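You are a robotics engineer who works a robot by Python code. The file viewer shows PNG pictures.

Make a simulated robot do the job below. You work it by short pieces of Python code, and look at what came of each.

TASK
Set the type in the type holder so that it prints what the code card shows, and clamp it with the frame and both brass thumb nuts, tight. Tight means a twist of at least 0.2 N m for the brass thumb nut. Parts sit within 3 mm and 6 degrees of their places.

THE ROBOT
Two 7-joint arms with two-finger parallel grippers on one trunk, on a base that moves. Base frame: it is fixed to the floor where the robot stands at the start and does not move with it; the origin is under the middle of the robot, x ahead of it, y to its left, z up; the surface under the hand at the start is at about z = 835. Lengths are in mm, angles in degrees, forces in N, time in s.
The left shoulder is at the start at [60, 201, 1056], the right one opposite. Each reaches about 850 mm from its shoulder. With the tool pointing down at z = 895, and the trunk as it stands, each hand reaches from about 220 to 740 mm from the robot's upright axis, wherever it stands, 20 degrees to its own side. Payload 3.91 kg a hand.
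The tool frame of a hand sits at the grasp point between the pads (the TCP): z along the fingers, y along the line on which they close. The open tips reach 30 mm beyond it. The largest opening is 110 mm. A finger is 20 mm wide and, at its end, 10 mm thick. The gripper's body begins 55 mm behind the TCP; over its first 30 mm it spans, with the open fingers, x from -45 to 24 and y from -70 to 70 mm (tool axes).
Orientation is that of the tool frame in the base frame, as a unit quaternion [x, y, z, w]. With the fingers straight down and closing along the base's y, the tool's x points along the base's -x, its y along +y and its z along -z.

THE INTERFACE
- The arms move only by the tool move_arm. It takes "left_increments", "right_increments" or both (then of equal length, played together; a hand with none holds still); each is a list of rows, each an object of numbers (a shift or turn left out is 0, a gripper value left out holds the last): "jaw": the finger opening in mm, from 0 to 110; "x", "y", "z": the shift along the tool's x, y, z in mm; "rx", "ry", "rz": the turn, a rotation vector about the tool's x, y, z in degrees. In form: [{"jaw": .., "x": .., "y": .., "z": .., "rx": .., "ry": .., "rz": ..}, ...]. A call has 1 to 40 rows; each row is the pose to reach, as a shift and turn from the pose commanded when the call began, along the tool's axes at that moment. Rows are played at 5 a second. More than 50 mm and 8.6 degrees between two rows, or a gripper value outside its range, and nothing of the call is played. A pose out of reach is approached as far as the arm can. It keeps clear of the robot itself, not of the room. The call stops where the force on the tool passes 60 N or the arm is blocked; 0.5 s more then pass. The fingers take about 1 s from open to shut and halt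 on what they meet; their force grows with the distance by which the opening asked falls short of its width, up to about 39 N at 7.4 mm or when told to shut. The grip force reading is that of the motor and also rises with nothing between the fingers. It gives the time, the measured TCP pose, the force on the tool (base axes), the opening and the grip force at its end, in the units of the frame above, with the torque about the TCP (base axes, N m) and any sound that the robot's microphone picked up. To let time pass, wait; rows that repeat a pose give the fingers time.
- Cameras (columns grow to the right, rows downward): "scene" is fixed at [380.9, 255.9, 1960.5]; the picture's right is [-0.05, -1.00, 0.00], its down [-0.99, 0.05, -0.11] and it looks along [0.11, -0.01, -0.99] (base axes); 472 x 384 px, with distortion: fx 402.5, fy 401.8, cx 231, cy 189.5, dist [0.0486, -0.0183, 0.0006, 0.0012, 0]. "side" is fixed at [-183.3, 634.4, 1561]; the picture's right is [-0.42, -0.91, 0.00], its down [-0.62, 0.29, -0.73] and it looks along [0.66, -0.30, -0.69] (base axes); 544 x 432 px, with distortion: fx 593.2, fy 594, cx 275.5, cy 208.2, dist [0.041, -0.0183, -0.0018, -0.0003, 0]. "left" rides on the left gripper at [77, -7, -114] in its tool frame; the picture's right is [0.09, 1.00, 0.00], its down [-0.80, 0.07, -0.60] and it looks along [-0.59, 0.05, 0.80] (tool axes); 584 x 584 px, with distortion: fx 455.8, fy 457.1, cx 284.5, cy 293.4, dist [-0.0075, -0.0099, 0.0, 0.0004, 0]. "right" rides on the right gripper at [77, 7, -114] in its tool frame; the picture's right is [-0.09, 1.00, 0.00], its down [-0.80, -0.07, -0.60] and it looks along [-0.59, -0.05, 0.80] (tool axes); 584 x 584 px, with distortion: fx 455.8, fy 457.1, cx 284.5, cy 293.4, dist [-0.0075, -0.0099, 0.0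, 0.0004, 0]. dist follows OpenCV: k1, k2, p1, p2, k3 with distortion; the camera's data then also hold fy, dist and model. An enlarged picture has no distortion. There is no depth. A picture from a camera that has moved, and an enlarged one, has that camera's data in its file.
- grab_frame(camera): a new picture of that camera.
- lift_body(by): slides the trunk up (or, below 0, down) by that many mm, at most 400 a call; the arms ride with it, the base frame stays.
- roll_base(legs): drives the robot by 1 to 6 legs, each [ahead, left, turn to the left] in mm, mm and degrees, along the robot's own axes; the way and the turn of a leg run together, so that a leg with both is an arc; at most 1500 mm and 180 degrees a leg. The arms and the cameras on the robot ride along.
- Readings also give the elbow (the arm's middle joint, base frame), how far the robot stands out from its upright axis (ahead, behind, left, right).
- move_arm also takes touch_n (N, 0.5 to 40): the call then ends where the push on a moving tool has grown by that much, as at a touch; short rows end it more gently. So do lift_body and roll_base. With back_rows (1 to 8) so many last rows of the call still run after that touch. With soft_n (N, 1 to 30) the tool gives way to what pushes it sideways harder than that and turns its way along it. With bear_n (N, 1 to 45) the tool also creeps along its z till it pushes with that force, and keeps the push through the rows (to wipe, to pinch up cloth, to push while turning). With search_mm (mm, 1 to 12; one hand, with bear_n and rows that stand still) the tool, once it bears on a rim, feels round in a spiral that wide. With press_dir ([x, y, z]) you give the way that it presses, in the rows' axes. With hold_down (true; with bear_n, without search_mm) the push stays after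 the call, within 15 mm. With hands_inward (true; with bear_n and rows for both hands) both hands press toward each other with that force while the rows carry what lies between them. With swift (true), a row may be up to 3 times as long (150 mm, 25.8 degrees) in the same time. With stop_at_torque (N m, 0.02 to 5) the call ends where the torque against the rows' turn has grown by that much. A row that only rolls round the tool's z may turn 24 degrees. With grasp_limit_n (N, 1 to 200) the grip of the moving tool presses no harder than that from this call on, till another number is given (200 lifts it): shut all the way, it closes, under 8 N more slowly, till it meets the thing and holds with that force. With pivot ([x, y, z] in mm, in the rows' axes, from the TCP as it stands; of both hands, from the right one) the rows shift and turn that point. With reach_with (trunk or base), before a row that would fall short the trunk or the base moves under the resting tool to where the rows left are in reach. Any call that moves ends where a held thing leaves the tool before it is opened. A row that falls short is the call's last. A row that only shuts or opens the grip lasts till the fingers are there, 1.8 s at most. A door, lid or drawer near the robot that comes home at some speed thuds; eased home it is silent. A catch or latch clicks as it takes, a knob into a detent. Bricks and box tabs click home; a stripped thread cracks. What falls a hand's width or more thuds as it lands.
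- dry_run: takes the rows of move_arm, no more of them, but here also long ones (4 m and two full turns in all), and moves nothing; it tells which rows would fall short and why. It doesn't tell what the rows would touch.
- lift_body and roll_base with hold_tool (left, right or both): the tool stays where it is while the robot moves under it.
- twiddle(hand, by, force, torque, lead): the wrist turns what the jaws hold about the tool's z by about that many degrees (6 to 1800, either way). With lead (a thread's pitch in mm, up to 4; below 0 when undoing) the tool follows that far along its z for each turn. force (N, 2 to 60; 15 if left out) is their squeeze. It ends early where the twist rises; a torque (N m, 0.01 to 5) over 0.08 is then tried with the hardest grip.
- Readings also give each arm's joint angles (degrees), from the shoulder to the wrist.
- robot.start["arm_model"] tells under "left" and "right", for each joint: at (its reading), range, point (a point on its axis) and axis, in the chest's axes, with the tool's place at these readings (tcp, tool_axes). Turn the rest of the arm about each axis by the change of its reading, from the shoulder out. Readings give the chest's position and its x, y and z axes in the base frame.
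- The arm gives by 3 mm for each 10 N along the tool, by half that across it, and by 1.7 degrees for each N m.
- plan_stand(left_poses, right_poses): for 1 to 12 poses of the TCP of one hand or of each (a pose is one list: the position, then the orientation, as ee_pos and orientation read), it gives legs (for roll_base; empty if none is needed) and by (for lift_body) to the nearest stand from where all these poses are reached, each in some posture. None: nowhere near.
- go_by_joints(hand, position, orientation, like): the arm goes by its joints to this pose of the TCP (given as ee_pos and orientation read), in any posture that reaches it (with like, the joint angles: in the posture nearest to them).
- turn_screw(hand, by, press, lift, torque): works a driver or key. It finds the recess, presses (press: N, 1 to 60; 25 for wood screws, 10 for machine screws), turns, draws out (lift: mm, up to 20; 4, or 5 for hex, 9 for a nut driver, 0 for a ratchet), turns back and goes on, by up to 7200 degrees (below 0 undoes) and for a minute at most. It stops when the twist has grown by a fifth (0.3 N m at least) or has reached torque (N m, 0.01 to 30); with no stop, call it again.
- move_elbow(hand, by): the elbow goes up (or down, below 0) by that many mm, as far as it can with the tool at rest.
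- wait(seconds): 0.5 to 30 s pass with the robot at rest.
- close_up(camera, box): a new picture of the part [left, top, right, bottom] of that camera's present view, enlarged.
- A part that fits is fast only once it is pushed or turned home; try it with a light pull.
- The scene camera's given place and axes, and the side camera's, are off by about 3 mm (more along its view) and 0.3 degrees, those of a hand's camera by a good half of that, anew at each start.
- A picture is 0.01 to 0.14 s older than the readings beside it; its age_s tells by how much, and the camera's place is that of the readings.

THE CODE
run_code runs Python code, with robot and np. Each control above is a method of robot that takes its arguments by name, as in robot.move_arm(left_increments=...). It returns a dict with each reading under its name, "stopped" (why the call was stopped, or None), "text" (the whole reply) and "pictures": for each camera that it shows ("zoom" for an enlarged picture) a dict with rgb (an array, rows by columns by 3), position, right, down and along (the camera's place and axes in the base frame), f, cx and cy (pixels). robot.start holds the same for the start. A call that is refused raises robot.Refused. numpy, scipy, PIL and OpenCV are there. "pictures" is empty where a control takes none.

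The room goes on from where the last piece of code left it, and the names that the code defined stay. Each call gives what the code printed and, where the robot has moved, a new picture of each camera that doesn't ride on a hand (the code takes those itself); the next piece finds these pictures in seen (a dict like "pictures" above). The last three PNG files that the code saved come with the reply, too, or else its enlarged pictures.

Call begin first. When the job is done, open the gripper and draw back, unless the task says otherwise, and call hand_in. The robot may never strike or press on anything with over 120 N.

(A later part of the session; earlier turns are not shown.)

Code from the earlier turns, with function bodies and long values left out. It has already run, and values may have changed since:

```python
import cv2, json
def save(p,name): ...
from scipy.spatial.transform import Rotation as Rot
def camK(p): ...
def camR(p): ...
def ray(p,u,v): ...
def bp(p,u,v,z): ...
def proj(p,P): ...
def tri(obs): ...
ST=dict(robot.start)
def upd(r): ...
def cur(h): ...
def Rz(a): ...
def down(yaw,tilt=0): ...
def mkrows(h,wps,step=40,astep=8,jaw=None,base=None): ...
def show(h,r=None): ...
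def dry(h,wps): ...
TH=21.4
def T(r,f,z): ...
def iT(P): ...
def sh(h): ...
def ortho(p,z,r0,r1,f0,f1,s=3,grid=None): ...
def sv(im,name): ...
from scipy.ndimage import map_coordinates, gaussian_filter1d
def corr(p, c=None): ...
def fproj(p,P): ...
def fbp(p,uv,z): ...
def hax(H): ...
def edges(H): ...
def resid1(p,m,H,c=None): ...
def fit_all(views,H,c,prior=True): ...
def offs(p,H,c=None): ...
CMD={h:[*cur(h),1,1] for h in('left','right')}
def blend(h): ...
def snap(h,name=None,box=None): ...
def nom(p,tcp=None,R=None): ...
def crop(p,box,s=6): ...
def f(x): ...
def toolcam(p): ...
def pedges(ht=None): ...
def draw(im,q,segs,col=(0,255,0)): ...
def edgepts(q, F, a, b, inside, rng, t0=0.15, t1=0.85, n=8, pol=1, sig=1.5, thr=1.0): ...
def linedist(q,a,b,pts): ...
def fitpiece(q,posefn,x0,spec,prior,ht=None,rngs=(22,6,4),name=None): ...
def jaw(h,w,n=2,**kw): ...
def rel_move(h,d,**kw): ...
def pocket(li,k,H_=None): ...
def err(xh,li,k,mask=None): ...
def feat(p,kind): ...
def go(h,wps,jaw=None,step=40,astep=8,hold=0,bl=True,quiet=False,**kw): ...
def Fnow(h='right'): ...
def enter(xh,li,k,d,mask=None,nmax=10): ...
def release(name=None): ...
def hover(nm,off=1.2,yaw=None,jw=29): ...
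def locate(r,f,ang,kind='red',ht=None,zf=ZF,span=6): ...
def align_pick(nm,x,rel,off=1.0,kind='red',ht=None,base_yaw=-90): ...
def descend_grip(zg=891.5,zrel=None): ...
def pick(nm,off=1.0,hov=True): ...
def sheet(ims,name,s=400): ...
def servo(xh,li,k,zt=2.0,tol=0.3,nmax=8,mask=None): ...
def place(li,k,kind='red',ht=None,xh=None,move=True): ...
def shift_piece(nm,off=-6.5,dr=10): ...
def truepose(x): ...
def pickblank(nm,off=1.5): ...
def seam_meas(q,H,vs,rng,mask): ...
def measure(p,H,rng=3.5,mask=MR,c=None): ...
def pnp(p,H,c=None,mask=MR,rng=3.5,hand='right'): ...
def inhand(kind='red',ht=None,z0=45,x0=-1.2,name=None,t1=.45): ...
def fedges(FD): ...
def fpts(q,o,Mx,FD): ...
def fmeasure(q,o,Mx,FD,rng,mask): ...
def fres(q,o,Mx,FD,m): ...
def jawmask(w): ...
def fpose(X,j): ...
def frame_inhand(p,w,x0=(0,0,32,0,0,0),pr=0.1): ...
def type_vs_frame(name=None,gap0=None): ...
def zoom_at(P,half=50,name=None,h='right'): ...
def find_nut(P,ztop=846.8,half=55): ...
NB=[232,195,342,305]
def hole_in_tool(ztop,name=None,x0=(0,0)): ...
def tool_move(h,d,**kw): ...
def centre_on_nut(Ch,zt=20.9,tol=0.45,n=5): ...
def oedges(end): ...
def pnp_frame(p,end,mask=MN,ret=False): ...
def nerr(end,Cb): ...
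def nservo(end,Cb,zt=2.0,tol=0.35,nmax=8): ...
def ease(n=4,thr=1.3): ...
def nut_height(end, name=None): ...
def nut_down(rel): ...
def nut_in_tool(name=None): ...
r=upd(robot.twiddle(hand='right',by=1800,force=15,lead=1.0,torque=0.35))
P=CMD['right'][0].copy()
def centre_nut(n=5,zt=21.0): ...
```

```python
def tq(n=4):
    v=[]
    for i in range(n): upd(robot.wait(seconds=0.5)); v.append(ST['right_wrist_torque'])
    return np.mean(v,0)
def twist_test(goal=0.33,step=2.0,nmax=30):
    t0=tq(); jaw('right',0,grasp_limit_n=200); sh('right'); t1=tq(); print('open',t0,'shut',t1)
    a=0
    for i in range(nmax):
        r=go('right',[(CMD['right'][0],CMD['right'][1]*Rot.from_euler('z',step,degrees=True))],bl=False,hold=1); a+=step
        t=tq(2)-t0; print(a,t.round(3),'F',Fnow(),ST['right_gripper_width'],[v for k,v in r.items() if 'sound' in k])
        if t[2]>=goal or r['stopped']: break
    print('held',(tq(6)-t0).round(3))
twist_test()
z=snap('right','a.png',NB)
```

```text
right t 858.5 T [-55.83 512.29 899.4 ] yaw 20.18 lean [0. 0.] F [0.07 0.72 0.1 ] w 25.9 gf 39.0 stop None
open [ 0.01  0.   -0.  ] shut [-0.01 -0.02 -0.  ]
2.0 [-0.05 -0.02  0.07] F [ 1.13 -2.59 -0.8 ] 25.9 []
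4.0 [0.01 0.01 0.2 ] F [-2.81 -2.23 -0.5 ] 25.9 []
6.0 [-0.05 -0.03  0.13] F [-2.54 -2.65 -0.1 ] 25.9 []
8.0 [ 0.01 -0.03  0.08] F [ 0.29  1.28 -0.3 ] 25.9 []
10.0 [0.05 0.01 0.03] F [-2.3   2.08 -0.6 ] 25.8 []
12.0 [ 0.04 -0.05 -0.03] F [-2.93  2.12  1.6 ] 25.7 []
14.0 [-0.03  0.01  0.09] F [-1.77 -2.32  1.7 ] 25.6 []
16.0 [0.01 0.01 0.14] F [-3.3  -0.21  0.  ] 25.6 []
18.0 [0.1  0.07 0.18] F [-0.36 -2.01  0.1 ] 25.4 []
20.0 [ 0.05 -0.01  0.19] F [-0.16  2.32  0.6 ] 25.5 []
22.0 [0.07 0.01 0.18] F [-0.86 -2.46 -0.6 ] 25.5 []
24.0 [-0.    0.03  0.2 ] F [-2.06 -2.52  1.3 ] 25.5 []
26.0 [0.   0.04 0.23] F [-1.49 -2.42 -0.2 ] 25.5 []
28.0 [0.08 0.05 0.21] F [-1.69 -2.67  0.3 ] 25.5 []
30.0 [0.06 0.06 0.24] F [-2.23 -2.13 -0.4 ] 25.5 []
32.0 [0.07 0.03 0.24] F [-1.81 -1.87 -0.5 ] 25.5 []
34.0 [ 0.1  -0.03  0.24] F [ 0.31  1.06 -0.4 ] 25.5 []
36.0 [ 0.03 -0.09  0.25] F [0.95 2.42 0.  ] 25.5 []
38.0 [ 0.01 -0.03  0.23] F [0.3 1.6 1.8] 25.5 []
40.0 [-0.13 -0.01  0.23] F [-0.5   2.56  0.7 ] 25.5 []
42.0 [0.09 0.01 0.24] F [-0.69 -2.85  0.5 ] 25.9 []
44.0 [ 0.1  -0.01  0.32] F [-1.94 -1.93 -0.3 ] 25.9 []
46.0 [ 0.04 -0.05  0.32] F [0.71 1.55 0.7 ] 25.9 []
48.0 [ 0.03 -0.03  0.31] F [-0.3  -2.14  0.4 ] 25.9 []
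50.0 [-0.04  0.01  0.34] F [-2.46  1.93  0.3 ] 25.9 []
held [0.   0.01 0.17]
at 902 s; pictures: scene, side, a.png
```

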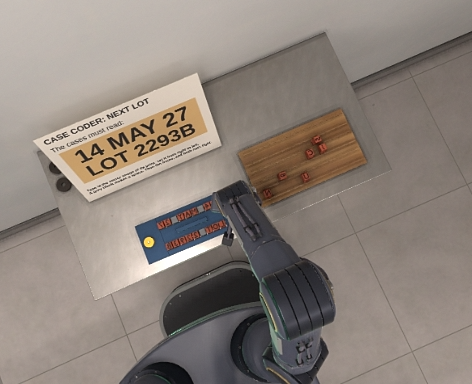

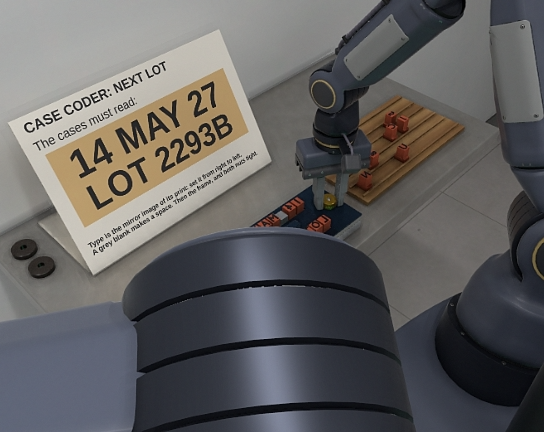

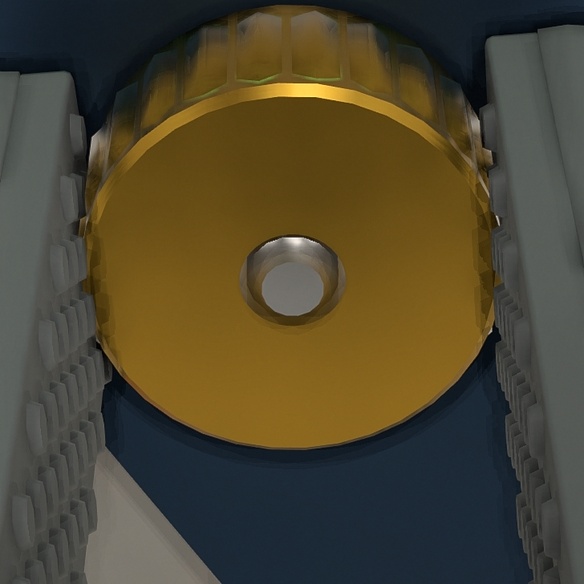

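```python
jaw('right',41); P=CMD['right'][0].copy()
go('right',[(P,down(TH+20))],hold=2,touch_n=6)
centre_nut(); zA=snap('right',None,NB); RA=CMD['right'][1]
r=upd(robot.twiddle(hand='right',by=90,force=39,lead=1.0,torque=0.32)); print(r['text'][-130:]); sh('right')
CMD['right']=[*cur('right'),1,1]
go('right',[(CMD['right'][0],RA)],hold=2,touch_n=6); sh('right')
zB=snap('right',None,NB); sheet([zA['rgb'],zB['rgb']],'a.png',584)
```

```text
nut centre in tool at z=21: x -1.03 y 0.74 width 27.99
   off [-0.89  0.51 -0.41]
nut centre in tool at z=21: x -0.61 y -0.10 width 27.91
   off [-0.68 -0.35 -0.04]
nut centre in tool at z=21: x 0.23 y 0.22 width 27.76
   off [-0.28 -0.06  0.7 ]
9275, -0.0006], [0.0009, 0.001, 1.0]]
fingers rolled: 17.0
strokes: 2
stopped: the twist at the wrist rose to the torque asked for
right t 917.5 T [-57.62 511.81 900.3 ] yaw 1.09 lean [-0.02 -0.11] F [-0.24  0.2   0.5 ] w 40.4 gf 0.1 stop the twist at the wrist rose to the torque asked for
right t 918.8 T [-56.71 513.6  899.3 ] yaw 19.93 lean [-0.11  0.12] F [ 0.1  -0.57  0.3 ] w 40.4 gf 0.0 stop None
at 919 s; pictures: scene, side, a.png
```

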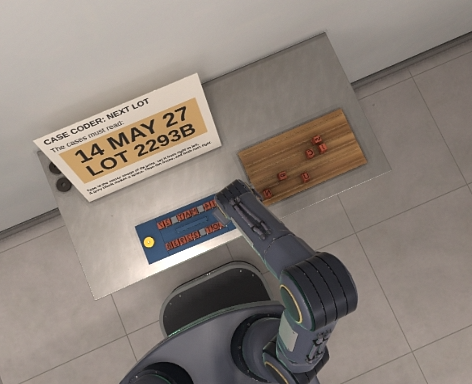

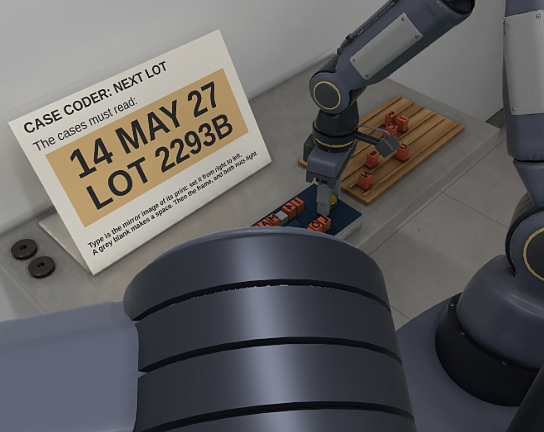

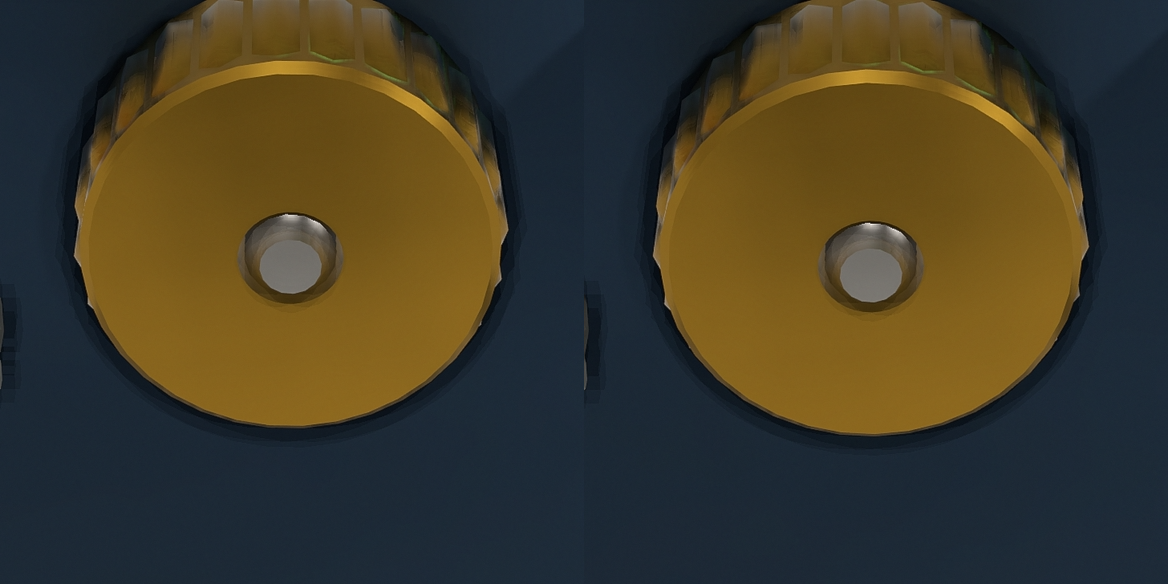

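```python
rel_move('right',(0,0,50),step=12,touch_n=5)
go('right',[(T(-60,511,965),down(TH)),(T(-302,519,965),None),(T(-302,519,925),None)],jaw=44,hold=2)
C,rel,im=find_nut(T(-302.5,519,880),ztop=880.0)
rel_move('right',(iT(rel)[0],iT(rel)[1]+0.4,iT(rel)[2]+23),bl=False,step=6,touch_n=4,hold=1)
centre_nut(); sh('right'); zA=snap('right',None,NB); RA=CMD['right'][1]
r=upd(robot.twiddle(hand='right',by=90,force=39,lead=1.0,torque=0.32)); print(r['text'][-130:]); sh('right')
CMD['right']=[*cur('right'),1,1]
go('right',[(CMD['right'][0],RA)],hold=2,touch_n=6); sh('right')
zB=snap('right',None,NB); sheet([zA['rgb'],zB['rgb']],'a.png',584)
```

```text
nut [-302.41  519.41  880.  ] R 13.66 rel [  0.83   0.53 -48.16]
nut centre in tool at z=21: x -0.70 y -0.51 width 27.53
   off [-1.88 -0.85  1.83]
nut centre in tool at z=21: x -0.27 y -0.58 width 27.77
   off [-0.73 -0.86  0.61]
nut centre in tool at z=21: x 0.96 y 0.06 width 27.78
   off [ 0.52 -0.21  0.6 ]
nut centre in tool at z=21: x 0.74 y 0.22 width 27.79
   off [ 0.33 -0.05  0.54]
right t 927.1 T [-300.21  520.96  899.4 ] yaw 0.39 lean [0. 0.] F [-1.13  2.05  1.4 ] w 44.4 gf 0.0 stop None
9275, -0.0012], [0.0008, 0.0017, 1.0]]
fingers rolled: 1.0
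strokes: 2
stopped: the twist at the wrist rose to the torque asked for
right t 938.6 T [-301.84  520.63  899.5 ] yaw -6.11 lean [ 0.11 -0.5 ] F [ 0.53  1.08 -0.3 ] w 40.2 gf 0.1 stop the twist at the wrist rose to the torque asked for
right t 939.5 T [-301.66  520.56  899.4 ] yaw -0.08 lean [-0.23  0.04] F [0.02 0.32 0.3 ] w 40.2 gf 0.2 stop None
at 939 s; pictures: scene, side, a.png
```

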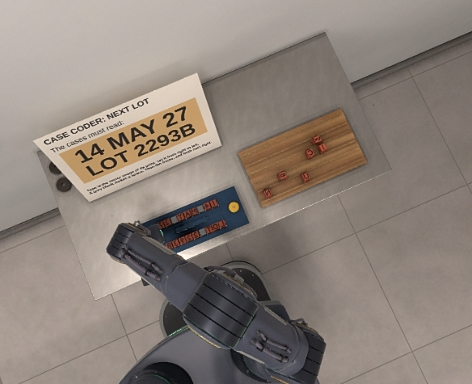

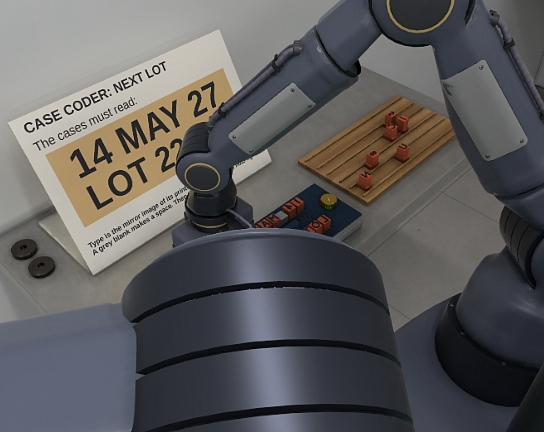

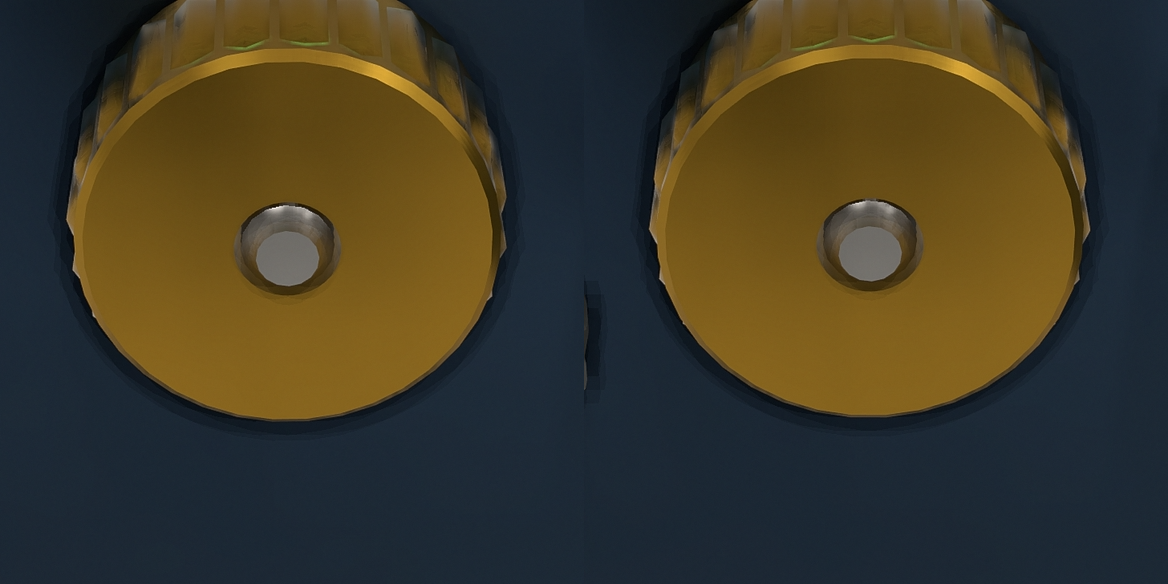

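```python
centre_nut(); zA=snap('right',None,NB); RA=CMD['right'][1]; PA=CMD['right'][0].copy(); sh('right')
twist_test(goal=0.29,step=1.5,nmax=24)
jaw('right',41)
go('right',[(CMD['right'][0],RA)],hold=2,touch_n=6,bl=False); sh('right')
zB=snap('right',None,NB); sheet([zA['rgb'],zB['rgb']],'a.png',584)
```

```text
nut centre in tool at z=21: x 1.07 y -0.12 width 27.78
   off [ 0.63 -0.4   0.6 ]
nut centre in tool at z=21: x 0.28 y 0.54 width 27.95
   off [ 0.31  0.3  -0.23]
right t 940.0 T [-300.7   519.43  900.1 ] yaw -0.08 lean [-0.2   0.16] F [-0.49  0.94  1.2 ] w 40.3 gf 0.0 stop None
right t 943.0 T [-301.25  520.5   899.4 ] yaw -0.08 lean [-0.23  0.04] F [-0.22 -1.1   2.5 ] w 25.7 gf 38.7 stop None
open [-0.01 -0.03  0.01] shut [ 0.    0.06 -0.01]
1.5 [-0.03  0.06 -0.  ] F [-0.01 -1.39  2.3 ] 25.6 []
3.0 [-0.03  0.06  0.09] F [-3.67 -0.6   2.6 ] 25.5 []
4.5 [0.04 0.06 0.08] F [-2.91 -0.58  1.5 ] 25.5 []
6.0 [0.04 0.04 0.11] F [-2.26 -0.29  2.2 ] 25.5 []
7.5 [0.1  0.07 0.19] F [-2.83  0.46  1.7 ] 25.5 []
9.0 [-0.   -0.03  0.14] F [-2.52 -0.95  1.  ] 25.7 []
10.5 [0.02 0.02 0.2 ] F [-3.47 -0.36  2.2 ] 25.2 []
12.0 [-0.05  0.01  0.27] F [-3.68 -1.99  3.5 ] 25.2 []
13.5 [0.05 0.1  0.28] F [-1.56 -0.14  2.1 ] 25.2 []
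15.0 [-0.31 -0.03  0.22] F [-3.25  0.2   5.1 ] 25.2 []
16.5 [0.04 0.07 0.11] F [ 0.32 -0.55  5.5 ] 25.2 []
18.0 [-0.23 -0.01  0.14] F [-1.07 -1.62  2.1 ] 25.5 []
19.5 [0.03 0.01 0.29] F [2.64 1.54 1.8 ] 25.5 []
held [ 0.01 -0.04  0.15]
right t 970.2 T [-300.54  520.12  898.6 ] yaw -0.20 lean [-0.11  0.02] F [-0.72  0.07 -0.1 ] w 40.5 gf 0.1 stop None
at 970 s; pictures: scene, side, a.png
```

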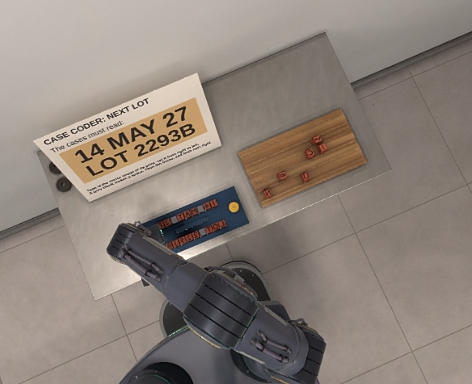

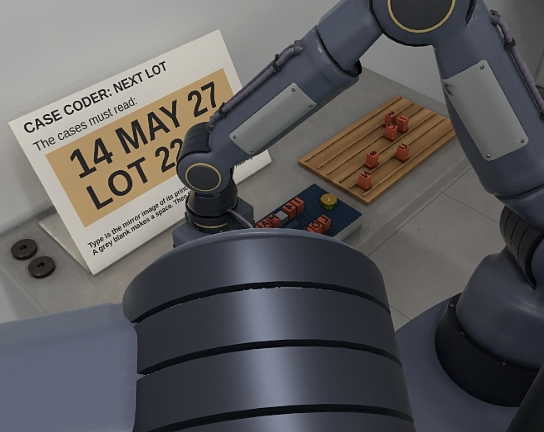

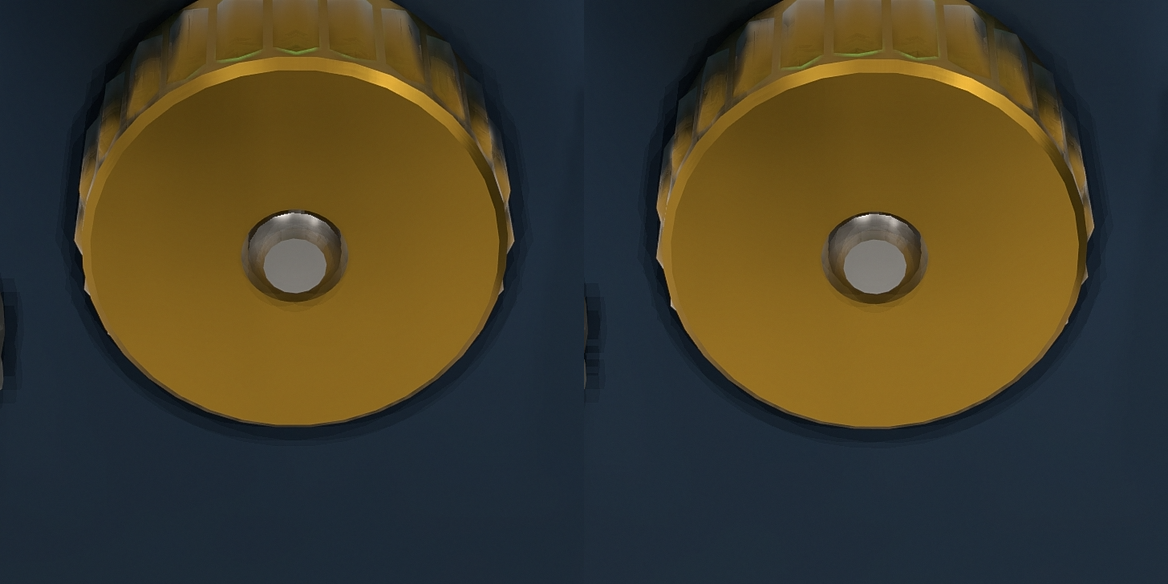

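```python
def knurl(z):
    q=toolcam(z); im=z['rgb'].astype(float)
    m=((im[...,0]-im[...,2])>20).astype(np.uint8); n,lab,st,cen=cv2.connectedComponentsWithStats(m); j=1+st[1:,4].argmax()
    cnt=max(cv2.findContours((lab==j).astype(np.uint8),cv2.RETR_EXTERNAL,cv2.CHAIN_APPROX_NONE)[0],key=len)[:,0].astype(float)
    W=fbp(q,cnt,21.); y0=(W[W[:,0]<0,1].max()+W[W[:,0]<0,1].min())/2; x0=W[:,0].min()+13.1
    an=np.radians(np.arange(-30,30,0.25)); I=0
    for dz in(4,5,6,7):
        uv=fproj(q,np.c_[x0+13.9*np.cos(an),y0+13.9*np.sin(an),0*an+21+dz]); I=I+map_coordinates(im[...,1],[uv[:,1],uv[:,0]],order=1)
    g=np.abs(gaussian_filter1d(I,1.5,order=1)); g-=g.mean()
    return np.degrees(np.angle((g*np.exp(1j*24*an)*np.hanning(len(an))).sum()))/24
print(knurl(zA),knurl(zB))
def stroke(yaw0,goal=0.38,step=1.5,nmax=9):
    go('right',[(CMD['right'][0],down(TH+yaw0))],hold=1,touch_n=6,bl=False); centre_nut(3,21.5)
    zA=snap('right',None,NB); RA=CMD['right'][1]; t0=tq(3)
    jaw('right',0,grasp_limit_n=200); w=ST['right_gripper_width']; L=[]
    for i in range(nmax):
        r=go('right',[(CMD['right'][0],CMD['right'][1]*Rot.from_euler('z',step,degrees=True))],bl=False,hold=1)
        L.append(round(float(np.mean([ST['right_wrist_torque'][2],tq(1)[2]])-t0[2]),2))
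        if L[-1]>=goal or r['stopped']: break
    jaw('right',41); go('right',[(CMD['right'][0],RA)],hold=2,touch_n=6,bl=False)
    zB=snap('right',None,NB); d=(knurl(zB)-knurl(zA)+2)%15-2
    print('STROKE width',w,'torques',L,'nut turned %.1f'%d); return zA,zB,d,max(L)
for y0 in(0,-10,-20):
    zA,zB,d,m=stroke(y0)
sheet([zA['rgb'],zB['rgb']],'a.png',584)
```

```text
-1.102388855900138 -6.3334830008570115
nut centre in tool at z=21: x 0.25 y 0.03 width 28.02
   off [ 0.5  -0.19 -1.1 ]
nut centre in tool at z=21: x -0.55 y 0.73 width 27.96
   off [-0.47  0.49 -0.8 ]
nut centre in tool at z=21: x 0.28 y 0.65 width 27.89
   off [ 0.15  0.39 -0.44]
STROKE width 26.3 torques [0.23, 0.24, 0.18, 0.2, 0.16, 0.13, 0.09, -0.03, 0.09] nut turned 4.4
nut centre in tool at z=21: x 0.93 y 0.68 width 27.63
   off [0.07 0.38 0.82]
STROKE width 25.5 torques [-0.02, 0.05, 0.09, 0.18, 0.23, 0.31, 0.37, 0.4] nut turned 1.3
nut centre in tool at z=21: x 0.36 y 0.56 width 28.11
   off [ 0.83  0.36 -1.49]
nut centre in tool at z=21: x 1.42 y 0.26 width 27.70
   off [ 0.76 -0.03  0.48]
nut centre in tool at z=21: x 0.86 y 0.71 width 27.69
   off [0.17 0.42 0.53]
STROKE width 25.7 torques [0.34, 0.4] nut turned 7.7
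at 1010 s; pictures: scene, side, a.png
```

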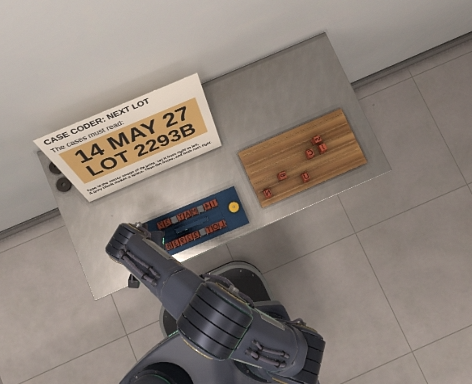

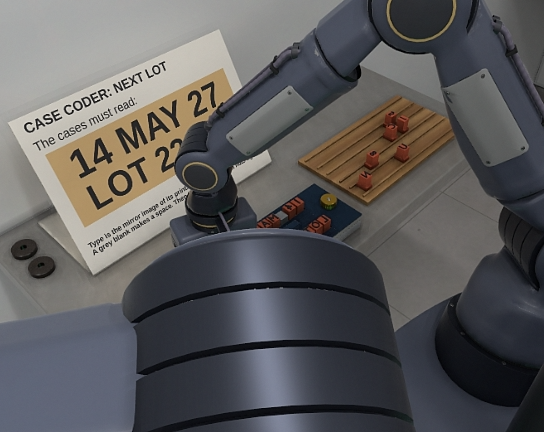

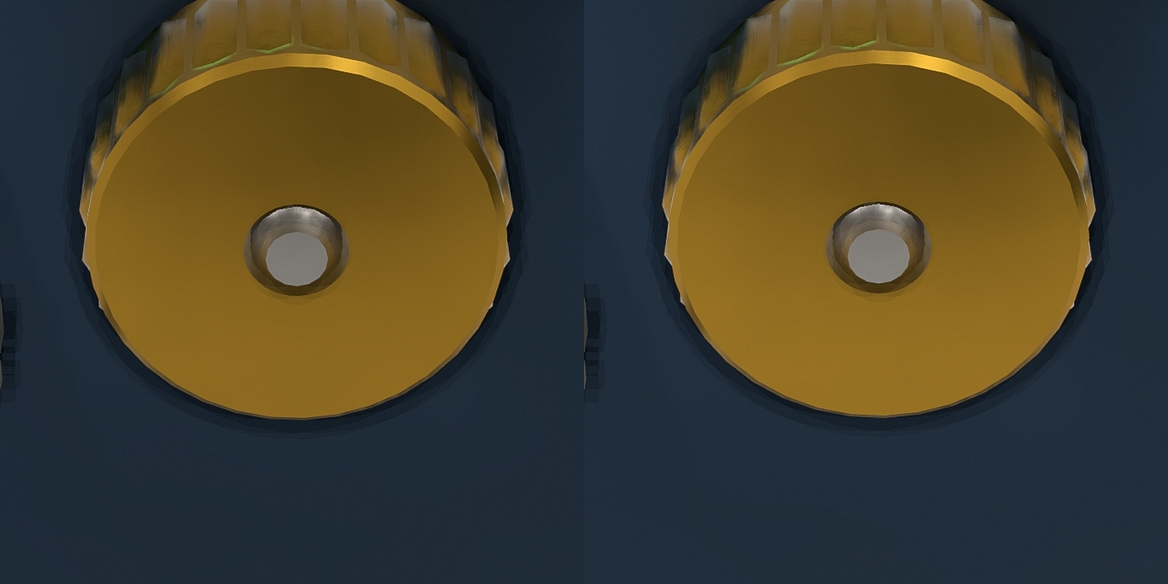

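```python
rel_move('right',(0,0,55),step=12,touch_n=5)
go('right',[(T(-280,505,1000),down(TH)),(T(-180,500,1040),None)],jaw=110,hold=3); sh('right')
pv=snap('right')
im=ortho(corr(pv),883,-340,-20,445,585,3.5)
go('right',[(T(150,500,1040),None)],hold=2)
pt=snap('right'); im2=ortho(corr(pt),875.4,10,330,480,640,3.5,20)
sv(np.vstack([im[:,::-1],im2]),'a.png')
go('right',[(T(120,380,1120),None)],hold=2); sh('right'); sh('left')
z=snap('side','b.png',[250,160,380,290])
z=snap('scene','c.png',[20,20,400,310])
```

```text
right t 1014.3 T [-180.05  500.61 1041.4 ] yaw 0.03 lean [-0.23  0.04] F [ 0.02  0.32 -0.3 ] w 110.0 gf 0.2 stop None
right t 1018.8 T [ 120.93  380.94 1118.  ] yaw 0.03 lean [-0.2   0.16] F [-0.32  0.55  0.5 ] w 110.0 gf 0.0 stop None
left t 1018.8 T [-802.45  347.45 1099.5 ] yaw -0.08 lean [ 0.29 -0.29] F [ 1.36 -0.1  -0.2 ] w 110.2 gf 0.2 stop None
at 1019 s; pictures: scene, side, a.png, b.png, c.png
```

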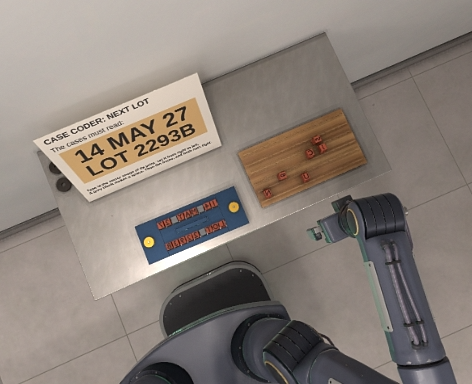

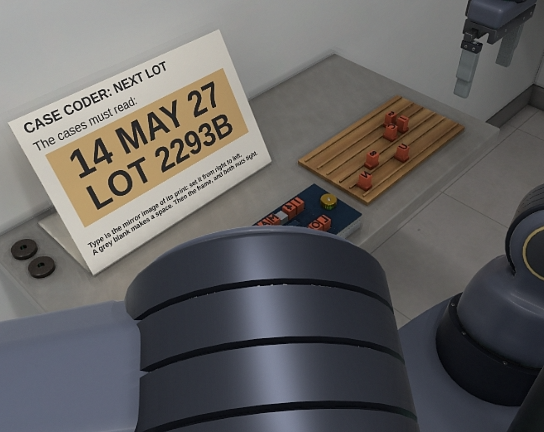

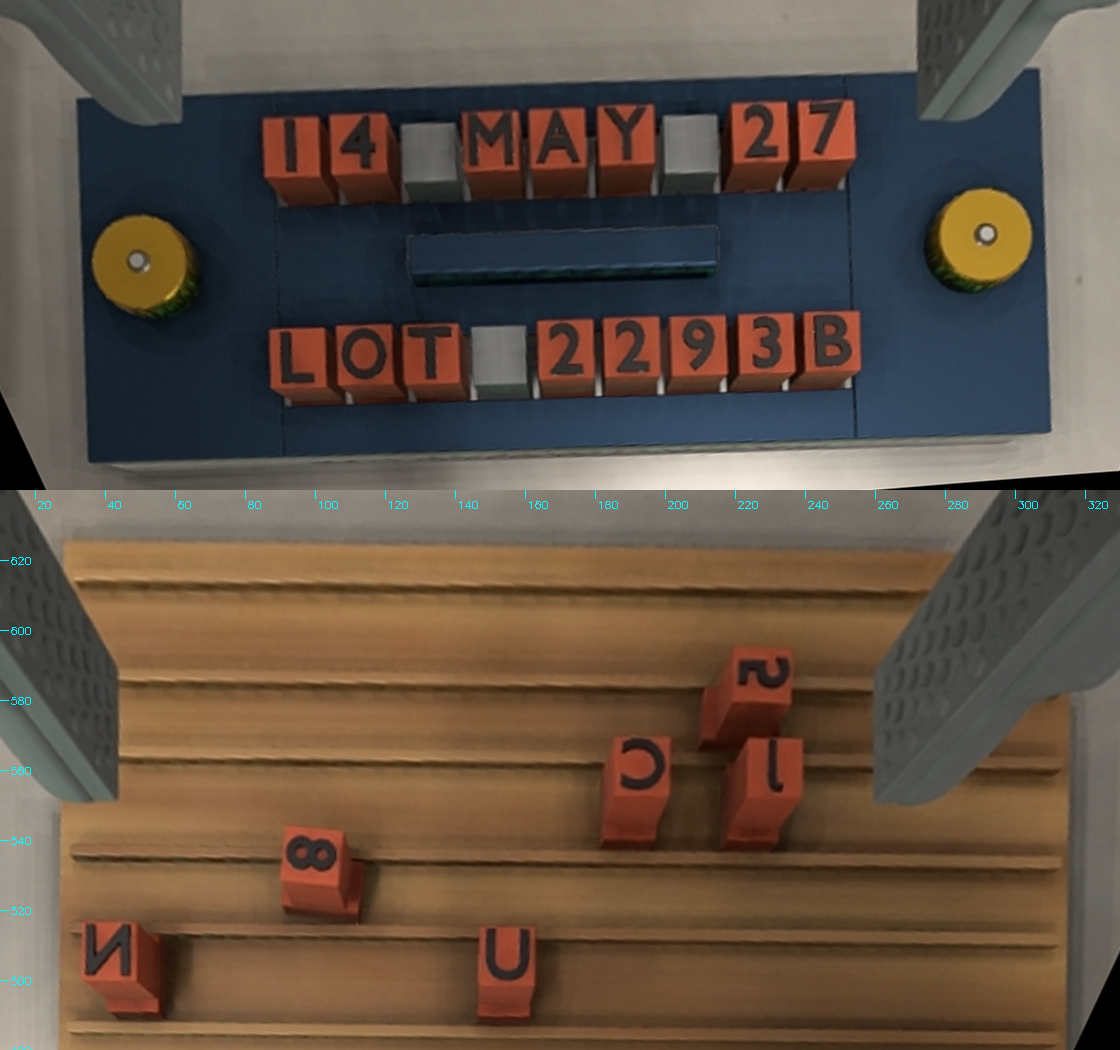

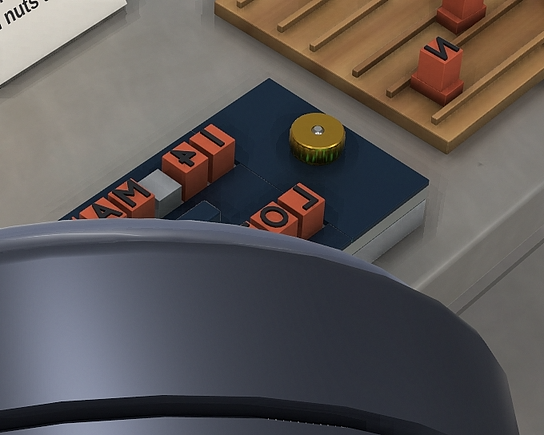

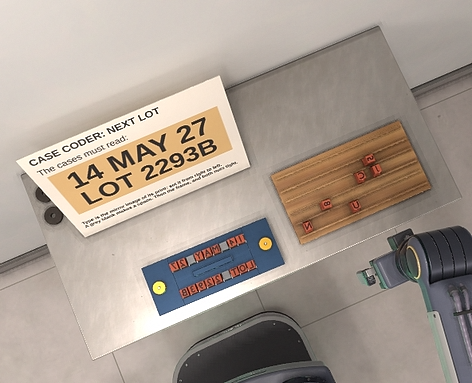

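Request:
hand_in()

```text
Handed in.
```

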